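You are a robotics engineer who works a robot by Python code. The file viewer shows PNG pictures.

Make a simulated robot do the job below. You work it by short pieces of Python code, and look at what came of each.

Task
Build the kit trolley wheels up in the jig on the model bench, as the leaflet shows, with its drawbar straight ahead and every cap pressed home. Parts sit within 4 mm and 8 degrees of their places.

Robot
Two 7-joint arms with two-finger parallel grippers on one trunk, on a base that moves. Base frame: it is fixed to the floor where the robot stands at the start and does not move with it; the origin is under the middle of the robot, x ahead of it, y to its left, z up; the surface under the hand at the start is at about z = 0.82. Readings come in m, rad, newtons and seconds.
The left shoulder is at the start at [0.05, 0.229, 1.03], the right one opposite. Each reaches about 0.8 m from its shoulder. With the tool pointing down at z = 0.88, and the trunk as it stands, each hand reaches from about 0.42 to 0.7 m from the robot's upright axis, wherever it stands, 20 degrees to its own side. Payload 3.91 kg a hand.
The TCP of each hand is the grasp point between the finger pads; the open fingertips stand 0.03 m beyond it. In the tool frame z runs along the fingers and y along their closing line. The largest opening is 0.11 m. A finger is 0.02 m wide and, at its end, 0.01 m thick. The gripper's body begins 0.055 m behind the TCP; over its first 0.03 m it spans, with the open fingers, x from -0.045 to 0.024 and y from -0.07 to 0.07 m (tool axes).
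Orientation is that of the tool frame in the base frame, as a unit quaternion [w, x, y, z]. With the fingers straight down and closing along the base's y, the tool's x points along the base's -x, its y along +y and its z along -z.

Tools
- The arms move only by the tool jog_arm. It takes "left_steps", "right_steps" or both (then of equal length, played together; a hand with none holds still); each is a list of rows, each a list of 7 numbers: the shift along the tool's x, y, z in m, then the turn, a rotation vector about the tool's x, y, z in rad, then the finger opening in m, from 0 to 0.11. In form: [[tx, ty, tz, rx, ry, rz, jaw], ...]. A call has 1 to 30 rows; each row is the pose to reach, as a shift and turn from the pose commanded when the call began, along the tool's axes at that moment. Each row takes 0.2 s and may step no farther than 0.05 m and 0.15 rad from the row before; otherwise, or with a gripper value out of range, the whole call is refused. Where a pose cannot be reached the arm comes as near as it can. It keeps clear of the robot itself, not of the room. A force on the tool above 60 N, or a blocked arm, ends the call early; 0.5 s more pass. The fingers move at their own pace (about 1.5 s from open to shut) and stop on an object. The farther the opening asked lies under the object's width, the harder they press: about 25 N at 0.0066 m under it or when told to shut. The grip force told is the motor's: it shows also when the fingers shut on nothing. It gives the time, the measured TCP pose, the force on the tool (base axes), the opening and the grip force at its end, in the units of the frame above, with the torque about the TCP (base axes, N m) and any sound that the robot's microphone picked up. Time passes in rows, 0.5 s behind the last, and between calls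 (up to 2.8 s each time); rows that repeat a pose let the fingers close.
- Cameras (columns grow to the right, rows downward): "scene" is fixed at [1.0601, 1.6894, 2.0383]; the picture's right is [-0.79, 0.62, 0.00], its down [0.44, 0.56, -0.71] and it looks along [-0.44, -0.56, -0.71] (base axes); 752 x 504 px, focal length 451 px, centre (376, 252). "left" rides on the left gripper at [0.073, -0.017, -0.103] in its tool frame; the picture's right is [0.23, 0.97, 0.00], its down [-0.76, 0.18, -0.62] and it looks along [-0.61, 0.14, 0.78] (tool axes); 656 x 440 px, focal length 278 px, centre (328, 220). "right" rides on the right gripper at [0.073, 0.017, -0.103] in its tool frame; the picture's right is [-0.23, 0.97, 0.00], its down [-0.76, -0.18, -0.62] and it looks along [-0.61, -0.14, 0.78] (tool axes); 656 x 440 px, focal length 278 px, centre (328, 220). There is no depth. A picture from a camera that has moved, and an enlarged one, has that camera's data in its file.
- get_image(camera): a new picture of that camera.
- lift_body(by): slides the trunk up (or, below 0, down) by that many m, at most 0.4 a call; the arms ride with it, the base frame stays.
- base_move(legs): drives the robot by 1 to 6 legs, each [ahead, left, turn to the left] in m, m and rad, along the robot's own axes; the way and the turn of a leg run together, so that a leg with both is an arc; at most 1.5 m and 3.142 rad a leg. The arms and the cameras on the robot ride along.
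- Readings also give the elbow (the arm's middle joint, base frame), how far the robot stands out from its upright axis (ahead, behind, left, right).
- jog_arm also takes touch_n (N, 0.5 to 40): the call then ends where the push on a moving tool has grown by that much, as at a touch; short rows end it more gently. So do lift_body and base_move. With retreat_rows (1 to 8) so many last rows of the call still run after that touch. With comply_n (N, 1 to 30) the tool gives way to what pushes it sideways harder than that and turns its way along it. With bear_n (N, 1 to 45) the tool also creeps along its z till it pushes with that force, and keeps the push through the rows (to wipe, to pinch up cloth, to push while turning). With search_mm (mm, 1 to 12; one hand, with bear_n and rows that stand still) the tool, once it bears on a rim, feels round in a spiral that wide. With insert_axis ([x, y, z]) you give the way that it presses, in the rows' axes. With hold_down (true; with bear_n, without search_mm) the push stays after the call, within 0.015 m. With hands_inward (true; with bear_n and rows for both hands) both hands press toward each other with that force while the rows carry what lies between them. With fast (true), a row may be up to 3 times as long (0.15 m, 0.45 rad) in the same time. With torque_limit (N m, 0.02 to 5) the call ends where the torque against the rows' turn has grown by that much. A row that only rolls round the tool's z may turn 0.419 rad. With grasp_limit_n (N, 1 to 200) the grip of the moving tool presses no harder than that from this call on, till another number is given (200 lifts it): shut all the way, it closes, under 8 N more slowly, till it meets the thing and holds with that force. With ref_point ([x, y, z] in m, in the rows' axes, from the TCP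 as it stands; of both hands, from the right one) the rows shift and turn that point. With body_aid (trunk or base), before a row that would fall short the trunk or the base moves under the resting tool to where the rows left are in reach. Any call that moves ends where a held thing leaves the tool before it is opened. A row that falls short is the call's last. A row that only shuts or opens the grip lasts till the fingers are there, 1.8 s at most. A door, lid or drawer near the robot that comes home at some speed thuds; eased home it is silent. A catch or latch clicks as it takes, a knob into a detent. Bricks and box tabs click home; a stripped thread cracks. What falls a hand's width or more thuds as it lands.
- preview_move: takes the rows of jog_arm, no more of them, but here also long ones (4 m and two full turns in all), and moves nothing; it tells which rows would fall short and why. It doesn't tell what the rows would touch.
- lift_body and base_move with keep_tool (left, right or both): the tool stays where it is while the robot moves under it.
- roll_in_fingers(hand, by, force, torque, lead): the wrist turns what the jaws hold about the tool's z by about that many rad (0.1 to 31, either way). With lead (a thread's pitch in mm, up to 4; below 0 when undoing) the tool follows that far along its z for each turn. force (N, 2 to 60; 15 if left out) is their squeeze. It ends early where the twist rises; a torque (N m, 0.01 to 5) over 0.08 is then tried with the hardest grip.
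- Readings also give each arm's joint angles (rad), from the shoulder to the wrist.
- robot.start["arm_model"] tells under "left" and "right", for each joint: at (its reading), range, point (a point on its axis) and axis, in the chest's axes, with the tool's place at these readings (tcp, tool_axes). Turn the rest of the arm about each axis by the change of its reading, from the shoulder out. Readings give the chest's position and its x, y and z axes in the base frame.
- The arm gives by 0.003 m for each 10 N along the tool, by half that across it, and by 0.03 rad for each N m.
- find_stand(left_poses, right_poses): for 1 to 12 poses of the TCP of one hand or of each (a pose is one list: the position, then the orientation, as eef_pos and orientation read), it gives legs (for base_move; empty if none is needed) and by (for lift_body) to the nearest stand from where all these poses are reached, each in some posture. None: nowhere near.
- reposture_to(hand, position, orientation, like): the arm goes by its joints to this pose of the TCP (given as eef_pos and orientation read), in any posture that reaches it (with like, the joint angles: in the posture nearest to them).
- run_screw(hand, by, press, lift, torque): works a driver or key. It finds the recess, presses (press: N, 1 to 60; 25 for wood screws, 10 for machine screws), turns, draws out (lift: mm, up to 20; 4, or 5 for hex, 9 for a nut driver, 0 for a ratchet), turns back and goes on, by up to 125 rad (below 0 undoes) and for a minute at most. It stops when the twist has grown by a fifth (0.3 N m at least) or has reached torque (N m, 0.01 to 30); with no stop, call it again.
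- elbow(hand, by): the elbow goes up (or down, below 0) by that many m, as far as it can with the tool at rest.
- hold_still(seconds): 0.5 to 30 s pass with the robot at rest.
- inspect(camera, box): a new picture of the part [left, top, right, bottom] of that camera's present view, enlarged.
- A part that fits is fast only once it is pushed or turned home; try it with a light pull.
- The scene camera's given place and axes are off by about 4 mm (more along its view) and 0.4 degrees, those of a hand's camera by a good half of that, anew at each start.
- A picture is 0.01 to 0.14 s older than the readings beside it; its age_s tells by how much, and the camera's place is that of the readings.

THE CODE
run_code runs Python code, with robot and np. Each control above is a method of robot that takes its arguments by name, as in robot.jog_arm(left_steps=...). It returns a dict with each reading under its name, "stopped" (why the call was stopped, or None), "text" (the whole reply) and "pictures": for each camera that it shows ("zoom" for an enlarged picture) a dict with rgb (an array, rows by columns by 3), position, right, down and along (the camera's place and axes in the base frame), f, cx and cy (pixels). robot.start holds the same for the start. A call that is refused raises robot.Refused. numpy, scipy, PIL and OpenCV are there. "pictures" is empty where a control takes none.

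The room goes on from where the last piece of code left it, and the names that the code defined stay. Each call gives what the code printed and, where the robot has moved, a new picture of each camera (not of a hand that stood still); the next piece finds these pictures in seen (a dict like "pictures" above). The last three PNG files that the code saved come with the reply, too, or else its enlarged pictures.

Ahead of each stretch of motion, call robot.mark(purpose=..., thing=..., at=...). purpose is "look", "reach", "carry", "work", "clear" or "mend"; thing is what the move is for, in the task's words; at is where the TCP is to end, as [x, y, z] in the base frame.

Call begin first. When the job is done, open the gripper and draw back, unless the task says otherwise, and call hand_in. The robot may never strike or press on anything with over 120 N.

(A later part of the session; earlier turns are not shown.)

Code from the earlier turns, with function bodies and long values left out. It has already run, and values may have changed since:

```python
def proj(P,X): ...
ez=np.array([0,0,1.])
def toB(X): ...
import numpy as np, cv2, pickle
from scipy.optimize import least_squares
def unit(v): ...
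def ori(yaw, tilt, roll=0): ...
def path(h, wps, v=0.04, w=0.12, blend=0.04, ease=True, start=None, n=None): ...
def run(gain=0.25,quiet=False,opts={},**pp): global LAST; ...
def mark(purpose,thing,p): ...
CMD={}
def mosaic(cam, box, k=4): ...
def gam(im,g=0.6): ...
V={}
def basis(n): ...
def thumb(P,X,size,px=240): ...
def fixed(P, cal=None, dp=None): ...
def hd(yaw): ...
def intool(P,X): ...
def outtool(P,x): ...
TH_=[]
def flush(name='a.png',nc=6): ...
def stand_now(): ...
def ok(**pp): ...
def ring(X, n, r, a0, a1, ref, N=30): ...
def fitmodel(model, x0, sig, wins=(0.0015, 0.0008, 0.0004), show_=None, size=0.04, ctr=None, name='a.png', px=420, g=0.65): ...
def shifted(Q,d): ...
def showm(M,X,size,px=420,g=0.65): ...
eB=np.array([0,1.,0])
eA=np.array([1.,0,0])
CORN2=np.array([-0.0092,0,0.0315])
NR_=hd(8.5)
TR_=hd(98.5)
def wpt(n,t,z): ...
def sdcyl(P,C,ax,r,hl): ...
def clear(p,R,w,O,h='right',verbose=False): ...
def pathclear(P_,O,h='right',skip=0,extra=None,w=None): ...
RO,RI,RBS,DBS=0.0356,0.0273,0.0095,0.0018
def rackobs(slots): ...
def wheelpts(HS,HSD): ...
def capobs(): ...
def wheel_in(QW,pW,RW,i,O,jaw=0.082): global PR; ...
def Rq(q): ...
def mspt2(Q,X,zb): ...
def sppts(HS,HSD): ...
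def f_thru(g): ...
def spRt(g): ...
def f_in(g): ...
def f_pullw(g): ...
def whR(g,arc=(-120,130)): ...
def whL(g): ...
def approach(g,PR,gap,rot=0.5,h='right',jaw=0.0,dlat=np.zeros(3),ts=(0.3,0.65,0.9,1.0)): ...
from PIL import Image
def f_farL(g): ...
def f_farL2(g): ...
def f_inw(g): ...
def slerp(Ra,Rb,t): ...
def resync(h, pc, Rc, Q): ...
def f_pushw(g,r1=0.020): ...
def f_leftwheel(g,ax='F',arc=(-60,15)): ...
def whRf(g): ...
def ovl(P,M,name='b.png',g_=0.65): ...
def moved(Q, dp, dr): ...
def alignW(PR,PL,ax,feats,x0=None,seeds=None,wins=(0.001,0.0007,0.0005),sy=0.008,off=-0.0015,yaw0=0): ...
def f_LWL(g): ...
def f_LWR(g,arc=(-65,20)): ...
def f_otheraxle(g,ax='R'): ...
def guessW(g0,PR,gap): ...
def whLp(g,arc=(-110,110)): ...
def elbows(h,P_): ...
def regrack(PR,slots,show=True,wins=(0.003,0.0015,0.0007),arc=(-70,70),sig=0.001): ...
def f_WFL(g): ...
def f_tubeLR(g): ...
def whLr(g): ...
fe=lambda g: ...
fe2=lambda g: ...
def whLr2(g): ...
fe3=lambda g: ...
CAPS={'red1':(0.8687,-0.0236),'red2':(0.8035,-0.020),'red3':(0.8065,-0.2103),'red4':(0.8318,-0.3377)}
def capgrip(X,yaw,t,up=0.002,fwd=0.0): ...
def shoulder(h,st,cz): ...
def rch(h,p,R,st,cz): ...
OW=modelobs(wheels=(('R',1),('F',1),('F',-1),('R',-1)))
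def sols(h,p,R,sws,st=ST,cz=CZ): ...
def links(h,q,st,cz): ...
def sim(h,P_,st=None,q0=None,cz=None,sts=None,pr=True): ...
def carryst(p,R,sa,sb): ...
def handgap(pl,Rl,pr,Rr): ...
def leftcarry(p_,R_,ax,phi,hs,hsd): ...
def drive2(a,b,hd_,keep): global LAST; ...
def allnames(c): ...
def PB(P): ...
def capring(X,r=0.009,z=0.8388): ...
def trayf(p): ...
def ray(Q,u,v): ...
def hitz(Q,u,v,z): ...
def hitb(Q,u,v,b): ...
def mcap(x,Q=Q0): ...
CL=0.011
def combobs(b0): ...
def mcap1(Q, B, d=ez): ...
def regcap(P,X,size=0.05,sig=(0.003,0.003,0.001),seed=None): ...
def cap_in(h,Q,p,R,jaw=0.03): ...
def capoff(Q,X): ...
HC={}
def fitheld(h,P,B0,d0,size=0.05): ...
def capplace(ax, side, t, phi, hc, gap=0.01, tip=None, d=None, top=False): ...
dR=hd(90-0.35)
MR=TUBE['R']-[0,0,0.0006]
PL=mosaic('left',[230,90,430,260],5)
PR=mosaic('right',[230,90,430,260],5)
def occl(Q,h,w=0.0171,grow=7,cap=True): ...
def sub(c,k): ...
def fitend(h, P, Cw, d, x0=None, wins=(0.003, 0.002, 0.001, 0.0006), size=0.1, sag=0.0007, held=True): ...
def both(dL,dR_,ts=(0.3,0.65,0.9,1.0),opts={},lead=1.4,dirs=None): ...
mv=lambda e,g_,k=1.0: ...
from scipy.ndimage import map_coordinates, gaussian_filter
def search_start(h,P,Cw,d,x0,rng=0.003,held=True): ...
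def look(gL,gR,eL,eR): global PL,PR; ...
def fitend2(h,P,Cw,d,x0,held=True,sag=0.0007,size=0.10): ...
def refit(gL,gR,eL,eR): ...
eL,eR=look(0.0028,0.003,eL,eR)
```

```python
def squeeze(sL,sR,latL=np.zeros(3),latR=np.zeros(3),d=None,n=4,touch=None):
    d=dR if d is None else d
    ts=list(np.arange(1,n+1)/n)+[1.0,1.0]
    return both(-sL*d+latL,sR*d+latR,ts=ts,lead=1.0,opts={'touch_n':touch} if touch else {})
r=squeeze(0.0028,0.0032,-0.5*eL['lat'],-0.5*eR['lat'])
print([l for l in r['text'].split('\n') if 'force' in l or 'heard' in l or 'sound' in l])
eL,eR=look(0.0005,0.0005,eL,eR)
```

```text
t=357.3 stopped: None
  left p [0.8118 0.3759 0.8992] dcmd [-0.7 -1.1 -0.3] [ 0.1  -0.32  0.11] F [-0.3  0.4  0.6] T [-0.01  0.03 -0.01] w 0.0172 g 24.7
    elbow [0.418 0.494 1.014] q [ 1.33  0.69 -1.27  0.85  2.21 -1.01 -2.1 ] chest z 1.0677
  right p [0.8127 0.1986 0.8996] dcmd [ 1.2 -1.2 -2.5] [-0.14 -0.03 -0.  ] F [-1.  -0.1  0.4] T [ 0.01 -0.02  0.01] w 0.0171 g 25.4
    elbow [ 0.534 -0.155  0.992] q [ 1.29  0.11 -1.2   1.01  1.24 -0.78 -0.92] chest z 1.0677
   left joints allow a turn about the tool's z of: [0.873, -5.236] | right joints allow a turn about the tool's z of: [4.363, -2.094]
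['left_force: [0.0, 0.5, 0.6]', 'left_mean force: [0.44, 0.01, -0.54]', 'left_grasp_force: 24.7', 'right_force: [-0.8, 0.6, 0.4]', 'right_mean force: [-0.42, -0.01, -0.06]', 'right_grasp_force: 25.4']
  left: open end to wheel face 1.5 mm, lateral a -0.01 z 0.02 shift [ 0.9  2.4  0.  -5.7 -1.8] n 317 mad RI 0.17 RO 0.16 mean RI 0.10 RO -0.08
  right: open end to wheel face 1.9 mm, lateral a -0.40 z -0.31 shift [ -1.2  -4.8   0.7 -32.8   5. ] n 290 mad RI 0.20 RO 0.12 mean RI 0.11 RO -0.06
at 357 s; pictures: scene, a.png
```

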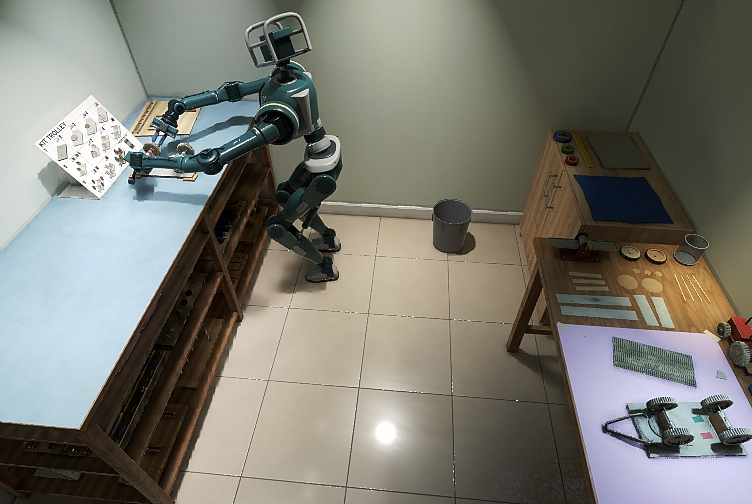

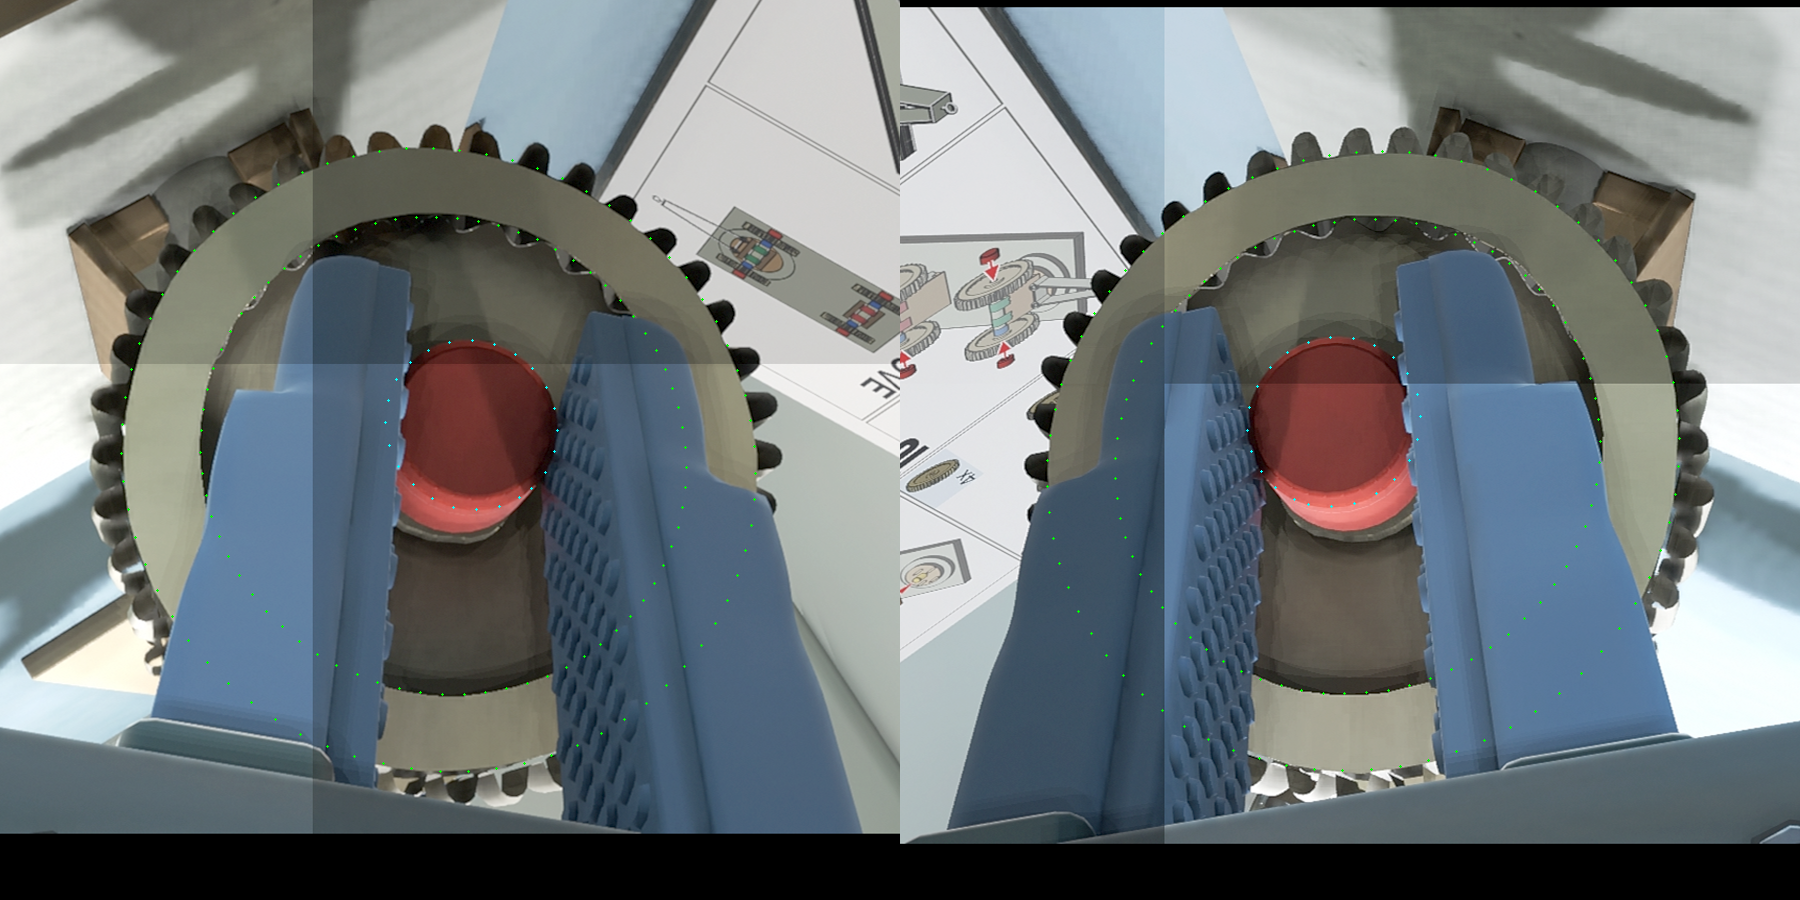

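```python
V['capR_l1'],V['capR_r1']=PL,PR
def forces(r):
    o={}
    for h in ('left','right'):
        f=r.get(h+'_mean force',r[h+'_force']); o[h]=toB(np.array(f))
    print('  F left',o['left'].round(1),'right',o['right'].round(1),'net',(o['left']+o['right']).round(1),[l for l in r['text'].split('\n') if 'heard' in l]); return o
r=squeeze(0.003,0.003,n=8,touch=2.5); F=forces(r)
print(r['text'][:300]); print(CMD['left'][0],CMD['right'][0])
eL,eR=look(0.0015,0.0015,eL,eR)
```

```text
t=358.7 stopped: stopped in row 5 (right hand): the force on the tool changed by as much as was asked; the commanded pose now lies on the row's line, as far along as the tool got
  left p [0.8104 0.3757 0.8994] dcmd [-2.2  1.8 -0.1] [ 0.1  -0.32  0.11] F [-0.   1.3  0.1] T [ 0.01 -0.03 -0.01] w 0.0172 g 25.6
    elbow [0.418 0.494 1.014] q [ 1.33  0.69 -1.27  0.85  2.21 -1.01 -2.1 ] chest z 1.0677
  right p [0.8127 0.1984 0.8998] dcmd [ 1.2 -4.4 -2.3] [-0.16  0.04  0.14] F [-1.  -1.5  0.4] T [-0.04  0.01  0.01] w 0.0171 g 25.0
    elbow [ 0.534 -0.155  0.992] q [ 1.29  0.11 -1.2   1.01  1.24 -0.78 -0.92] chest z 1.0677
   left joints allow a turn about the tool's z of: [0.873, -5.236] | right joints allow a turn about the tool's z of: [4.363, -2.094] | heard: snap, snap | stopped in row 5 (right hand): the force on the tool changed by as much as was asked; the commanded pose now lies on the row's line, as far along as the tool got
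  F left [-0.   1.3  0.1] right [-1.  -1.5  0.4] net [-1.1 -0.2  0.5] ['heard: snap, snap']
time_s: 358.7
left_eef_pos: [0.8483, -0.2797, 0.8994]
left_orientation: [0.441, 0.851, 0.226, -0.172]
left_force: [0.9, 1.0, 0.1]
left_ft_torque: [-0.01, -0.03, -0.01]
left_width: 0.0172
left_grasp_force: 25.6
left_joint angles: [1.328, 0.689, -1.269, 0.853, 2.206, -1.009, -2.101]
left_elbow: [0.643
[0.81035305 0.37572985 0.8994    ] [0.81274919 0.19835534 0.8998    ]
  left: open end to wheel face 2.2 mm, lateral a -0.31 z 0.11 shift [ 0.7  2.5 -0.1 -6.4 -2.5] n 311 mad RI 0.17 RO 0.14 mean RI 0.09 RO -0.07
  right: open end to wheel face 2.0 mm, lateral a -0.61 z -0.12 shift [ -1.6  -4.8   0.8 -34.5   5.3] n 295 mad RI 0.17 RO 0.13 mean RI 0.08 RO -0.05
at 359 s; pictures: scene, a.png
```

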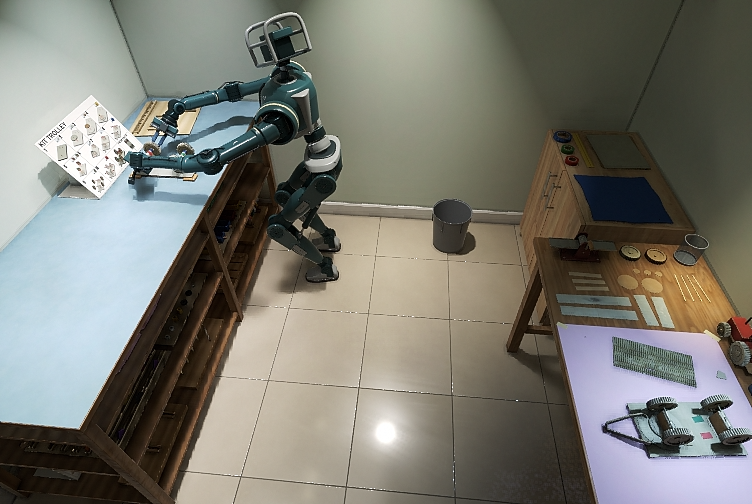

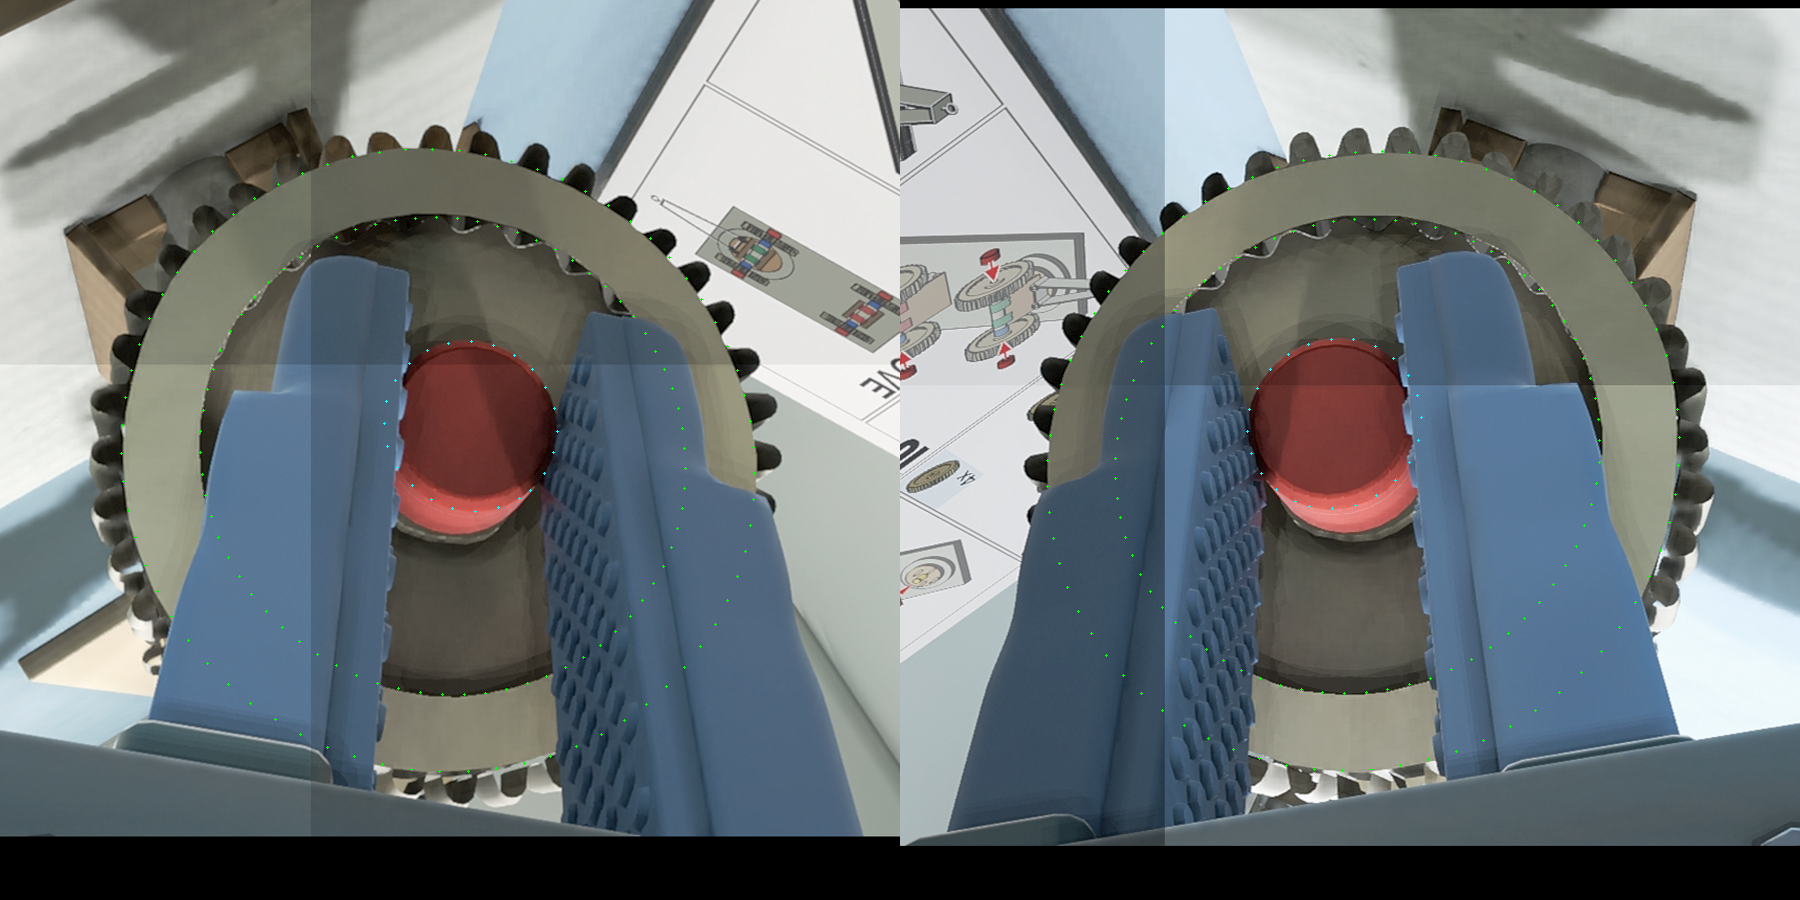

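```python
V['capR_l2'],V['capR_r2']=PL,PR
def capgrip2(X,yaw,t,up=0.002,f=0.0):
    R=ori(yaw,-t); return np.array([X[0],X[1],0.8268+up])+f*hd(yaw)-R@(CORN2*[-1,1,1]),R
p4,R4=capgrip2(CAPS['red4'],98.5,20,0.002,0.0005); h4=p4-0.04*R4[:,2]
OC4={**combobs(-0.4393),**{k+'l':f for k,f in combobs(-0.3493).items()},'wall':lambda P:P[:,1]+0.39}
clear(p4,R4,0.026,OC4,verbose=True); clear(p4,R4,0.017,OC4,verbose=True); print(rch('right',p4,R4,stand_now(),1.067),rch('right',h4,R4,stand_now(),1.067))
p1,R1,_,_=capgrip(CAPS['red1'],-25,48); h1=p1-0.03*R1[:,2]+[0,0,0.005]; print(rch('left',p1,R1,stand_now(),1.067))
p0,R0=CMD['right']; pl,Rl=CMD['left']
PR_=path('right',[(p0-0.03*unit(R0[:,2]+eB),R0,0.03),(np.array([0.825,0.05,0.935]),ori(-110,-25),0.03),(np.array([0.815,-0.12,0.94]),ori(-180,-8),0.028),(h4+[0,0.04,0.02],ori(112,-19),0.027),(h4,R4,0.026)],w=0.14,v=0.045)
n=len(PR_); print(n)
PL_=path('left',[(pl-0.03*unit(Rl[:,2]-eB),Rl,0.03),(np.array([0.775,0.37,0.99]),slerp(R1,Rl,0.85),0.03),(np.array([0.785,0.16,0.995]),slerp(R1,Rl,0.3),0.03),(h1-0.025*R1[:,2]+[0,0.005,0.01],R1,0.03),(h1,R1,0.03)],n=n)
q=sim('right',PR_); sim('right',[(p4,R4,0)],q0=q); q=sim('left',PL_); sim('left',[(p1,R1,0)],q0=q)
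OO={**OW,'red1':capobs()['red1']}; pathclear(PR_,{**OO,**OC4},skip=2); pathclear(PL_,OO,'left',skip=2)
print([round(float(handgap(a[0],a[1],b[0],b[1])),2) for a,b in zip(PL_,PR_)])
try: print(ok(left=PL_,right=PR_))
except Exception as e: print(e)
Image.fromarray(PL['rgb'][:10,:10]).save('pl.png')
```

```text
[(np.float64(2.7), 'f+', 'peg1'), (np.float64(3.6), 'f+', 'body'), (np.float64(4.8), 'f-', 'body'), (np.float64(6.6), 'f+', 'peg2')]
    [(np.float64(2.3), 'f+', 'peg1'), (np.float64(3.6), 'f+', 'body'), (np.float64(3.6), 'f-', 'body'), (np.float64(5.1), 'f-', 'peg0')]
0.595303561060583 0.5898943632344837
0.5930450592410753
28
  sim right 28 rows; mg 0.32 err 0.0000 dq 0.15 sw -77 [ 1.51  0.55 -1.31  0.62  1.   -1.66  1.54] el [ 0.52 -0.28  1.06] axis dist [(0.102, 22, 'side wall'), (0.167, 0, 'bench'), (0.201, 0, 'wheelF-1')]
  sim right 1 rows; mg 0.44 err 0.0000 dq 0.09 sw -78 [ 1.45  0.54 -1.31  0.55  1.   -1.57  1.52] el [ 0.52 -0.28  1.04] axis dist [(0.118, 0, 'side wall'), (0.22, 0, 'bench'), (0.377, 0, 'leaflet')]
  sim left 28 rows; mg 0.30 err 0.0000 dq 0.10 sw -98 [ 1.53 -0.1  -1.74  0.88  1.13 -0.7  -2.42] el [0.5  0.27 1.05] axis dist [(0.136, 27, 'wheelF-1'), (0.159, 27, 'axleF'), (0.171, 27, 'tubeF')]
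  sim left 1 rows; mg 0.17 err 0.0001 dq 0.27 sw -94 [ 1.45 -0.23 -1.71  0.61  1.21 -0.63 -2.62] el [0.49 0.23 1.03] axis dist [(0.129, 0, 'wheelF-1'), (0.149, 0, 'axleF'), (0.164, 0, 'bench')]
  clear [(22.3, 27, 'f+', 'peg1'), (24.0, 27, 'f-', 'peg0'), (24.4, 27, 'f+', 'peg2'), (25.7, 27, 'f+', 'peg0'), (26.0, 27, 'f+', 'body'), (26.2, 27, 'f-', 'body')]
  clear [(17.4, 2, 'f+', 'wheelR1'), (19.4, 2, 'f-', 'wheelR1'), (22.8, 27, 'f+', 'red1'), (23.5, 27, 'f-', 'red1'), (25.9, 2, 'f-', 'axleR'), (26.7, 27, 'f+', 'tray')]
[0.14, 0.17, 0.2, 0.21, 0.23, 0.23, 0.22, 0.21, 0.21, 0.2, 0.2, 0.19, 0.19, 0.2, 0.2, 0.2, 0.2, 0.2, 0.18, 0.17, 0.15, 0.14, 0.12, 0.12, 0.12, 0.12, 0.12, 0.13]
True
at 359 s; pictures: scene, pl.png
```

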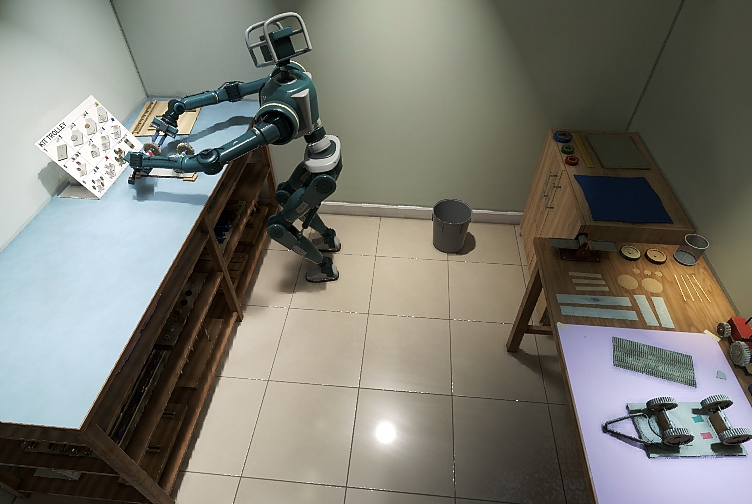

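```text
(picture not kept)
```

```python
OCAP={'capR%d'%s:(lambda C:lambda P:sdcyl(P,C,eB,0.009,0.0065))(MR+s*0.0655*dR) for s in (1,-1)}
assert min(pathclear(PR_,OCAP),pathclear(PL_,OCAP,'left'))>2
mark('clear','red caps',PL_[2][0])
r=run(gain=0,left=[(*CMD['left'],0.03)],right=[(*CMD['right'],0.03)])
mark('reach','red caps',p4)
r=run(gain=0,left=PL_,right=PR_)
PL=mosaic('left',[240,60,410,210],6); TH_.clear(); Q1=regcap(PL,CAPS['red1'],0.08); flush()
print('off',np.round((Q1['tcp'][0]-h1)*1000,1))
PR=mosaic('right',[250,70,420,210],6); Image.fromarray(gam(PR['rgb'],0.7)).save('c.png')
```

```text
clear [(6.7, 0, 'f+', 'capR-1'), (6.9, 0, 'f-', 'capR-1'), (39.4, 27, 'f+', 'tray'), (39.4, 27, 'f-', 'tray'), (58.5, 0, 'body', 'tray'), (64.1, 0, 'cam', 'tray')]
  clear [(5.4, 0, 'f+', 'capR1'), (6.8, 0, 'f-', 'capR1'), (26.7, 27, 'f+', 'tray'), (26.7, 27, 'f-', 'tray'), (46.7, 0, 'body', 'tray'), (56.2, 0, 'cam', 'tray')]
t=359.5 stopped: None
  left p [0.8112 0.377  0.9009] dcmd [0.9 1.2 1.5] [-0.03  0.35 -0.07] F [0.2 0.4 0.5] T [0.   0.01 0.03] w 0.0303 g 0.1
    elbow [0.418 0.497 1.014] q [ 1.33  0.68 -1.27  0.84  2.21 -1.02 -2.1 ] chest z 1.0677
  right p [0.8127 0.1984 0.8997] dcmd [ 0.   0.  -0.1] [0. 0. 0.] F [ 0.4  0.1 -0.3] T [-0.01  0.01  0.05] w 0.03 g 0.1
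    elbow [ 0.534 -0.155  0.992] q [ 1.29  0.11 -1.2   1.01  1.24 -0.78 -0.92] chest z 1.0677
   left joints allow a turn about the tool's z of: [0.873, -5.236] | right joints allow a turn about the tool's z of: [4.363, -2.094]
t=365.5 stopped: None
  left p [ 0.8336 -0.0072  0.8815] dcmd [ 0.4 -1.1 -0.3] [-0.24  0.48  0.04] F [-0.3 -0.1  0.1] T [0.01 0.01 0.  ] w 0.0303 g 0.0
    elbow [0.5   0.261 1.054] q [ 1.51 -0.12 -1.72  0.84  1.12 -0.7  -2.45] chest z 1.0751
  right p [ 0.8283 -0.3234  0.8988] dcmd [-1.9 -0.5 -0.3] [-0.06  0.19 -0.25] F [ 0.   0.6 -0.4] T [-0.03  0.   -0.07] w 0.0264 g 0.0
    elbow [ 0.519 -0.277  1.06 ] q [ 1.48  0.53 -1.27  0.59  0.96 -1.65  1.53] chest z 1.0751
   left joints allow a turn about the tool's z of: [0.524, -5.934] | right joints allow a turn about the tool's z of: [1.571, -4.538]
  fit [-0.0015  0.0001 -0.0006] sd*1e3 [0.13 0.12 0.41] res [0.02 0.03]
off [-0.6  0.3 -0.6]
at 365 s; pictures: scene, right, left, a.png, c.png
```

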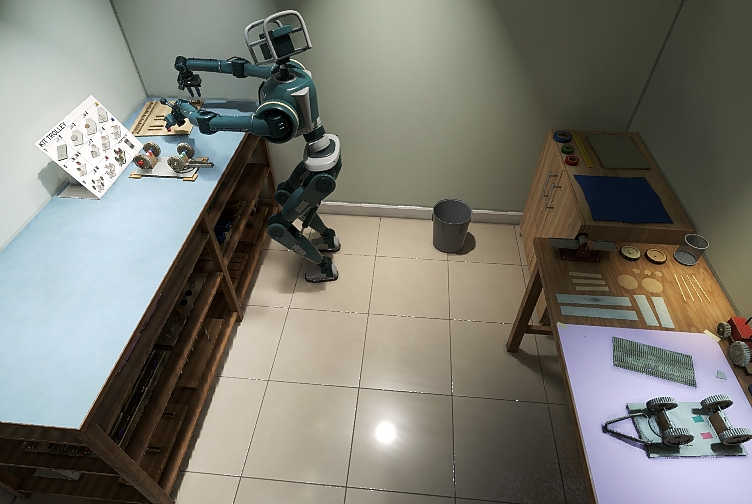

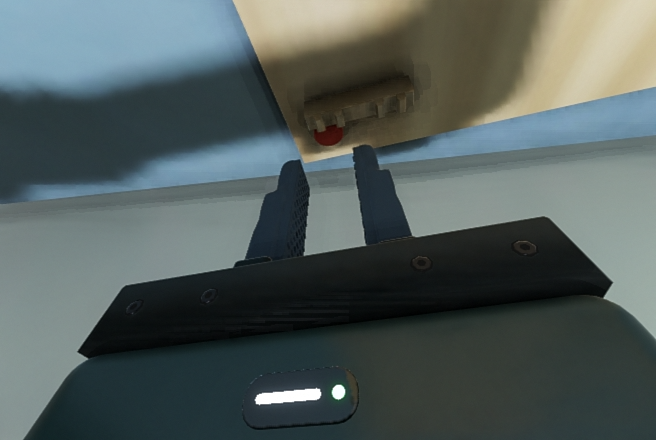

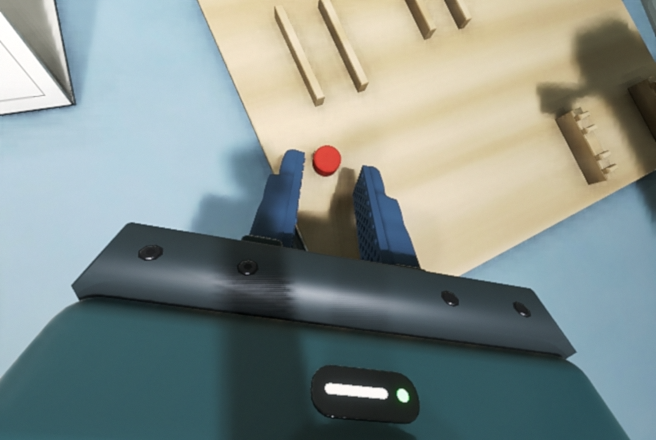

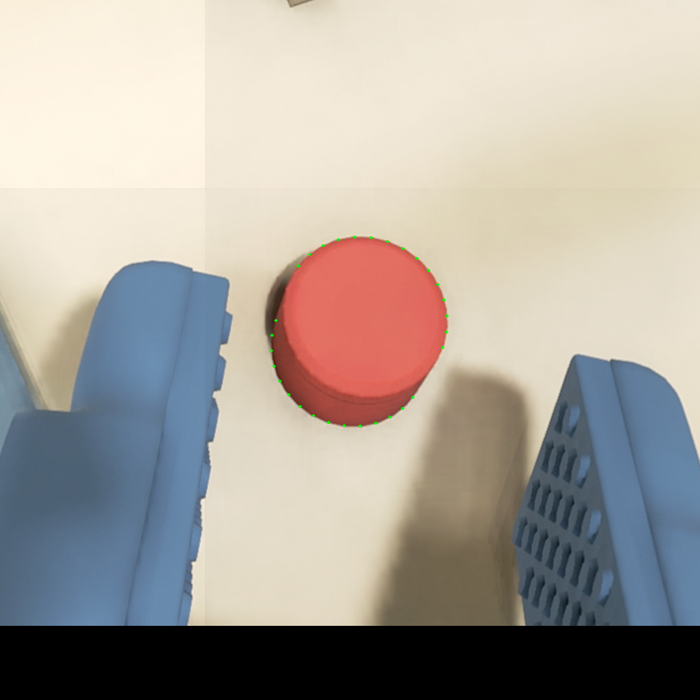

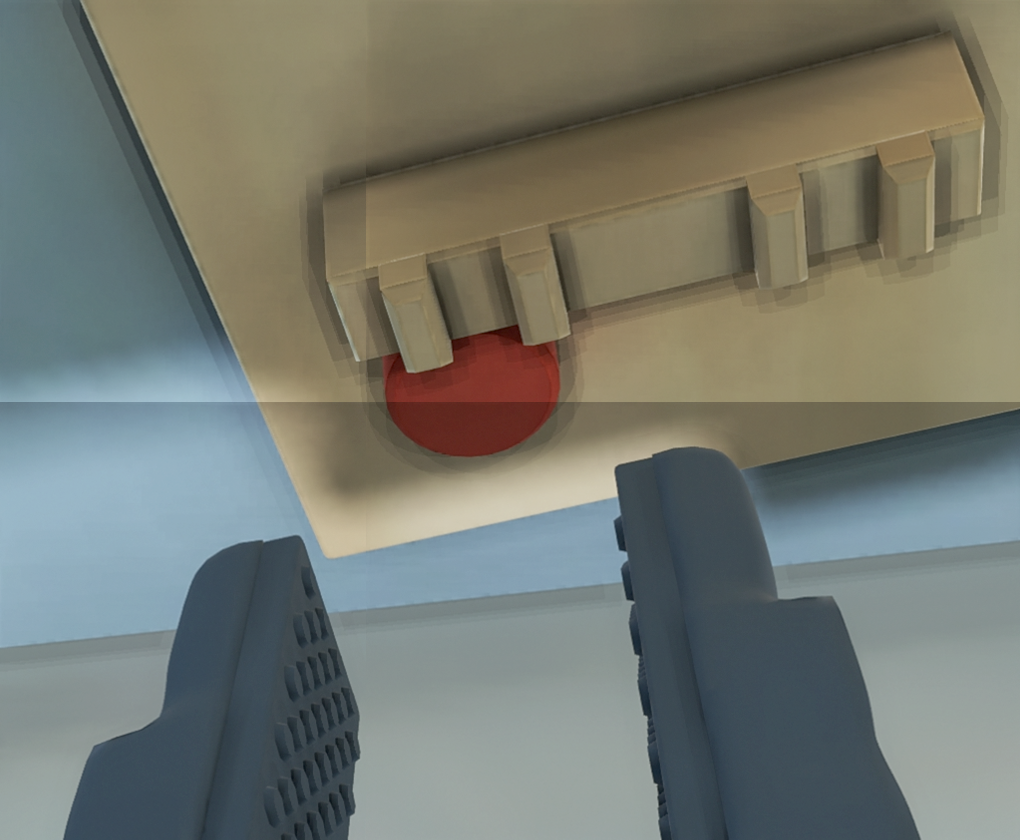

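```python
def regcap4(P,x0=np.zeros(3),arc=(75,285),size=0.08,wins=(0.003,0.0015,0.0008,0.0004)):
    Q0=fixed(P); T=np.r_[CAPS['red4'],0.8268+CL-0.0003]
    def f(x):
        Q=shifted(Q0,x); w=unit((Q['position']-T)*[1,1,0]); return [(Q,ring(T,ez,0.009,*arc,w,50),{})]
    x=fitmodel(f,x0,[0.002,0.002,0.0008],wins=wins); Q=shifted(Q0,x); showm(f(x),T,size,900)
    Tt=thumb(Q,T,size,900)
    for a,b,z in [(0.7635,b,z) for b in (-0.4393,-0.4494) for z in (0.8268,0.8402)]+[(a+s,b,0.844) for a in (0.7713,0.783) for s in (-0.0017,0.0017) for b in (-0.4393,-0.4494)]+[(0.7492,-0.4885,0.8268)]:
        u,v=proj(Tt,wpt(a,b,z)); cv2.circle(TH_[-1],(int(u),int(v)),3,(0,0,255),-1)
    return Q,x
Q0=fixed(PR); x0=np.zeros(3); x0[:2]=(np.r_[CAPS['red4'],0]-hitz(Q0,472,392,0.8375))[:2]
TH_.clear(); Q4,x4=regcap4(PR,x0); flush(); print('off',np.round((Q4['tcp'][0]-h4)*1000,1))
```

```text
fit [ 0.001  -0.0012 -0.0001] sd*1e3 [0.06 0.57 0.58] res [0.02]
off [-0.4 -1.3 -1.8]
at 365 s; pictures: a.png
```

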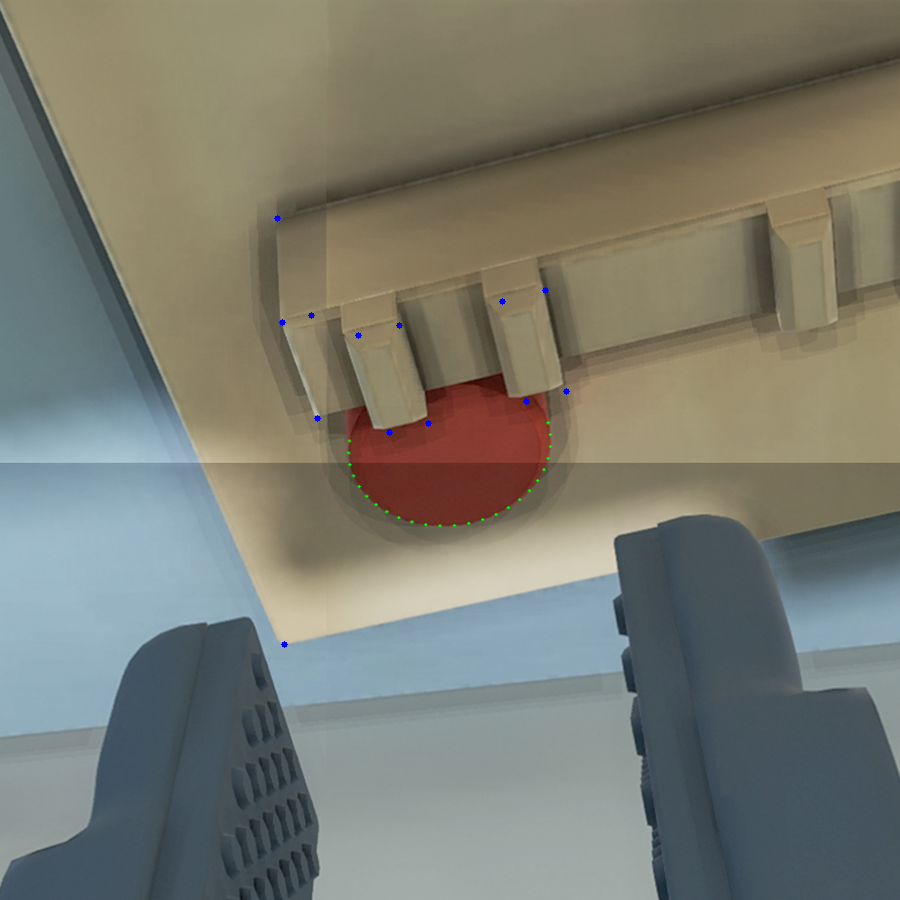

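```python
oldL=(CMD['left'][0].copy(),CMD['left'][1].copy()); oldR=(CMD['right'][0].copy(),CMD['right'][1].copy())
CMD['left']=[Q1['tcp'][0].copy(),Q1['tcp'][1].copy()]; CMD['right']=[Q4['tcp'][0].copy(),Q4['tcp'][1].copy()]
ss=(0.88,0.72,0.56,0.42,0.28,0.16,0.07,0.02,0); vL=CMD['left'][0]-p1; vR=CMD['right'][0]-p4; aR=(vR@R4[:,2])*R4[:,2]
PL_=[(p1+s*vL,R1,0.03) for s in ss]; PR_=[(p4+s*aR+max(0,2.5*s-1.5)*(vR-aR),R4,0.026) for s in ss]
assert ok(left=PL_,right=PR_)
r=run(gain=0,opts={'touch_n':4},left=PL_,right=PR_)
PL=mosaic('left',[240,90,410,215],6); TH_.clear(); QL1=regcap(PL,CAPS['red1'],0.06); TH_[-1]=cv2.resize(TH_[-1],(900,900)); v=capoff(QL1,CAPS['red1'])
PR=mosaic('right',[260,90,410,220],6); QR4,x4=regcap4(PR,x4,arc=(120,240),size=0.06); flush()
K=outtool(QR4,CORN2*[-1,1,1])-np.r_[CAPS['red4'],0.8268]; print('corner: toward comb %.1f side %.1f height %.1f'%(K@TR_*1000,K@NR_*1000,K[2]*1000)); clear(*QR4['tcp'],0.017,OC4,verbose=True)
```

```text
t=367.8 stopped: None
  left p [ 0.8556 -0.0156  0.8587] dcmd [ 2.3 -0.1  2. ] [-0.12 -0.   -0.42] F [-1.  -1.   1.2] T [-0.01  0.02  0.01] w 0.0303 g 0.0
    elbow [0.487 0.224 1.031] q [ 1.43 -0.25 -1.68  0.54  1.22 -0.62 -2.68] chest z 1.0751
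  right p [ 0.8316 -0.3345  0.8614] dcmd [-0.6  1.9 -0.1] [ 0.   -0.25  0.19] F [0.4 1.  0.4] T [-0.02 -0.03 -0.04] w 0.0264 g 0.1
    elbow [ 0.52  -0.282  1.041] q [ 1.42  0.54 -1.26  0.56  0.96 -1.56  1.52] chest z 1.0751
   left joints allow a turn about the tool's z of: [0.349, -5.934] | right joints allow a turn about the tool's z of: [1.571, -4.538]
  fit [-0.0007  0.0014 -0.0017] sd*1e3 [0.1  0.11 0.4 ] res [0.02 0.03]
  corner: forward 0.8 side -1.3 height 2.7 mm
  fit [ 0.0006 -0.0013  0.0001] sd*1e3 [0.11 0.86 0.7 ] res [0.05]
corner: toward comb 3.1 side -0.2 height 1.9
    [(np.float64(-0.0), 'f+', 'peg1'), (np.float64(1.3), 'f+', 'body'), (np.float64(1.4), 'f-', 'body'), (np.float64(4.8), 'f-', 'peg0')]
at 368 s; pictures: scene, right, left, a.png
```

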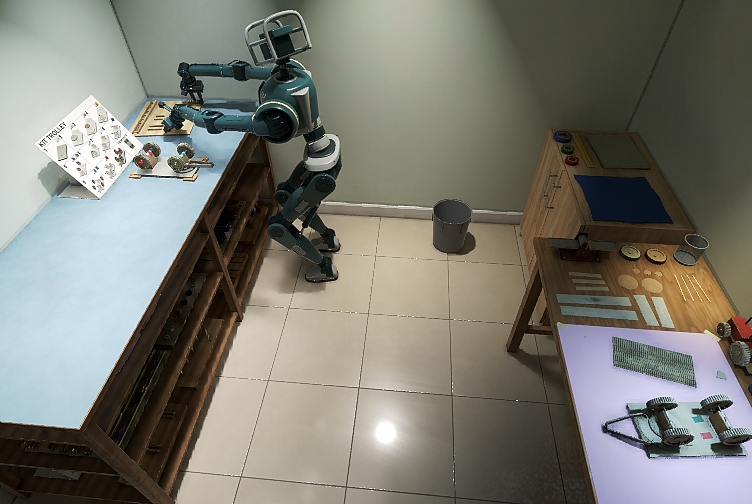

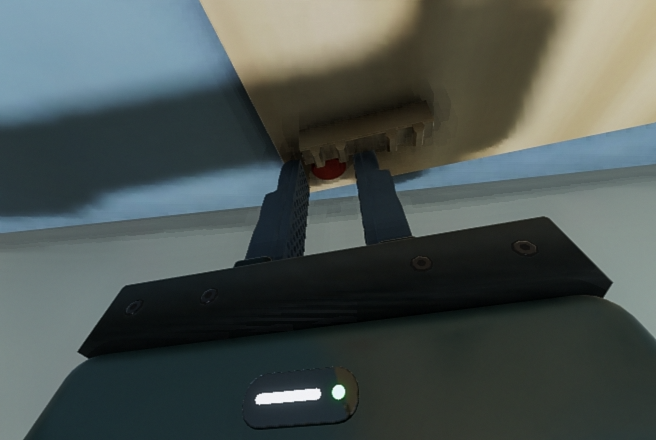

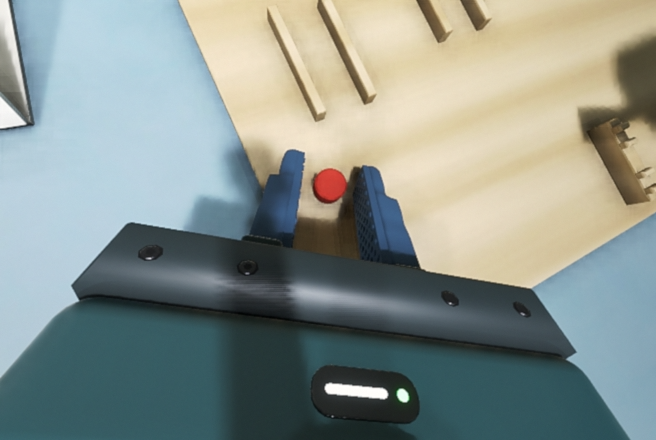

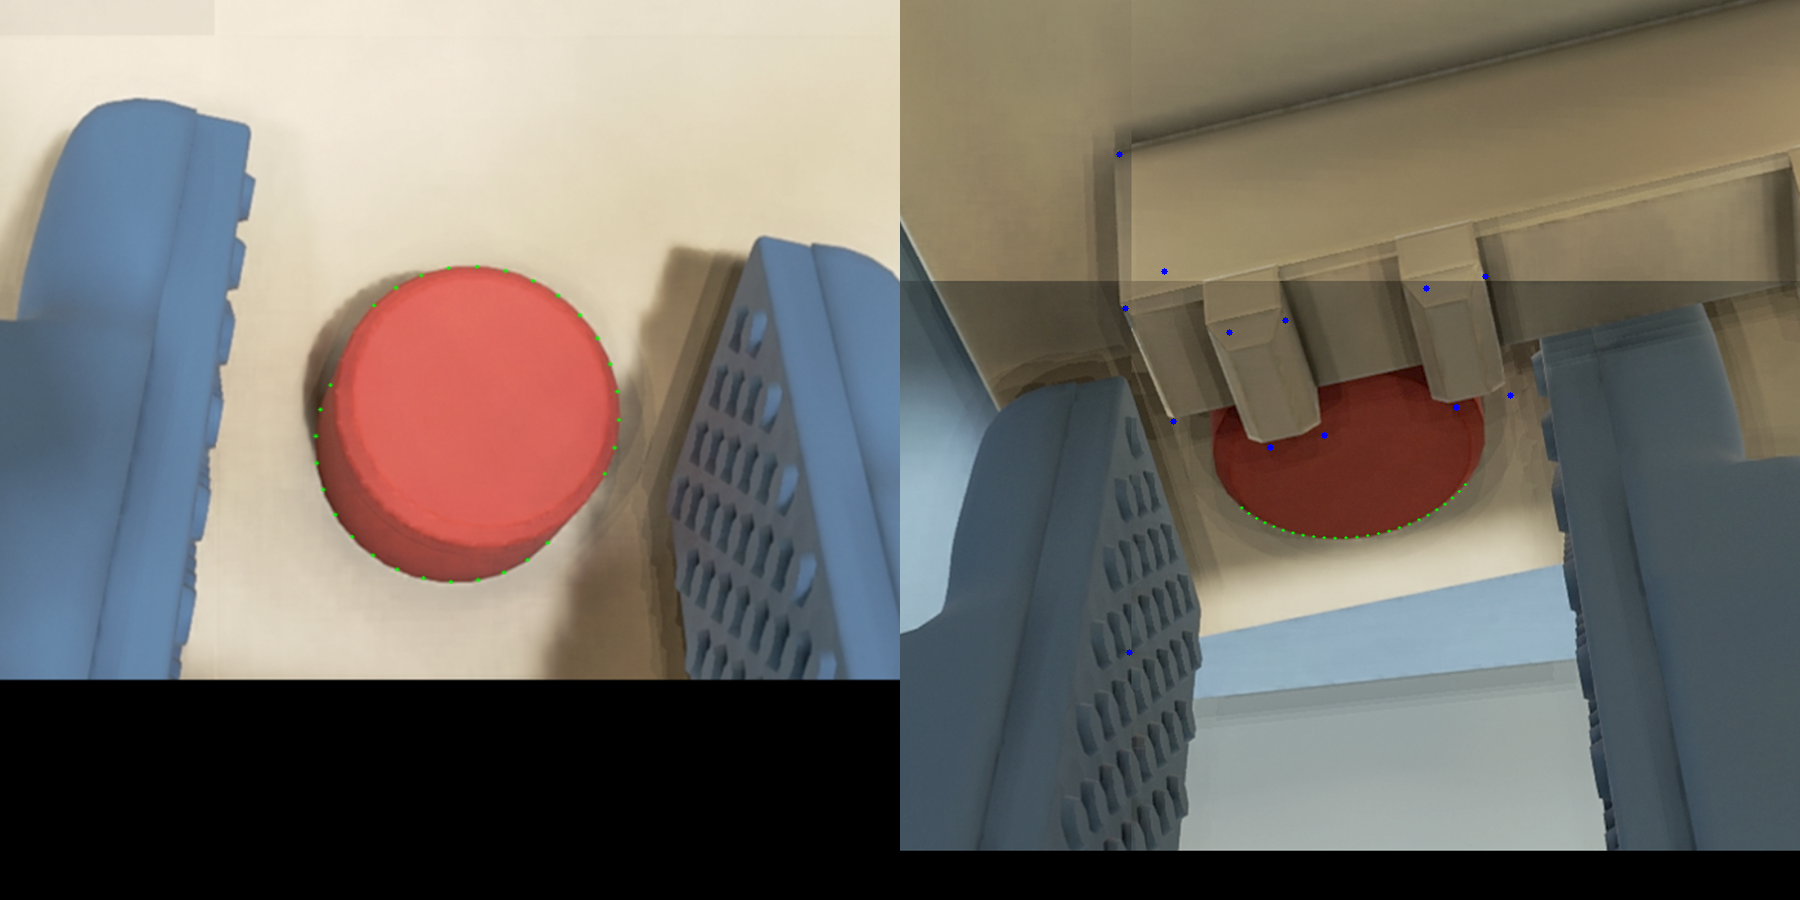

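```python
pl,Rl=CMD['left']; p0,R0=CMD['right']
pl2=pl+0.001*Rl[:,1]; pr2=p0-0.002*TR_
r=run(gain=0,left=[(pl2,Rl,0.028),(pl2,Rl,0.025),(pl2,Rl,0.0),(pl2,Rl,0.0)],right=[(pr2,R0,0.026),(pr2,R0,0.024),(pr2,R0,0.0),(pr2,R0,0.0)])
Bt=intool(QL1,np.r_[CAPS['red1'],0.8268]); Bt[1]=0
PL=mosaic('left',[275,145,380,215],6); TH_.clear(); fitheld('left',PL,outtool(fixed(PL),Bt),ez); TH_[-1]=cv2.resize(TH_[-1],(900,900))
PR=mosaic('right',[260,90,410,220],6); QR5,x5=regcap4(PR,x4,arc=(120,240),size=0.06); flush()
K=outtool(QR5,CORN2*[-1,1,1])-np.r_[CAPS['red4'],0.8268]; print('corner: toward comb %.1f side %.1f height %.1f'%(K@TR_*1000,K@NR_*1000,K[2]*1000))
```

```text
t=369.2 stopped: None
  left p [ 0.8531 -0.0158  0.859 ] dcmd [0.1 0.6 2.3] [-0.27 -0.03 -0.37] F [ 0.3 -0.4 -0.2] T [-0.02 -0.02  0.  ] w 0.0173 g 24.8
    elbow [0.489 0.226 1.03 ] q [ 1.43 -0.25 -1.68  0.56  1.21 -0.62 -2.66] chest z 1.0751
  right p [ 0.8313 -0.336   0.8625] dcmd [-1.1  2.4  1. ] [-0.05 -0.35  0.26] F [-0.4 -1.   0.4] T [-0.04 -0.01  0.01] w 0.0167 g 24.8
    elbow [ 0.519 -0.281  1.042] q [ 1.43  0.52 -1.26  0.53  0.95 -1.56  1.5 ] chest z 1.0751
   left joints allow a turn about the tool's z of: [0.349, -5.934] | right joints allow a turn about the tool's z of: [1.571, -4.538]
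  fit [ 0.87   -0.0226  0.8273 -0.0051 -0.0001] sd*1e3 [ 0.1   0.13  0.47 14.8   3.93] res [0.02 0.04]
left open end [-0.0108  0.0001  0.0332] axis [-0.7474 -0.0034  0.6644]
  fit [ 0.0002 -0.0001  0.    ] sd*1e3 [0.1  0.85 0.71] res [0.04]
corner: toward comb 1.8 side 0.3 height 2.4
at 369 s; pictures: scene, right, left, a.png
```

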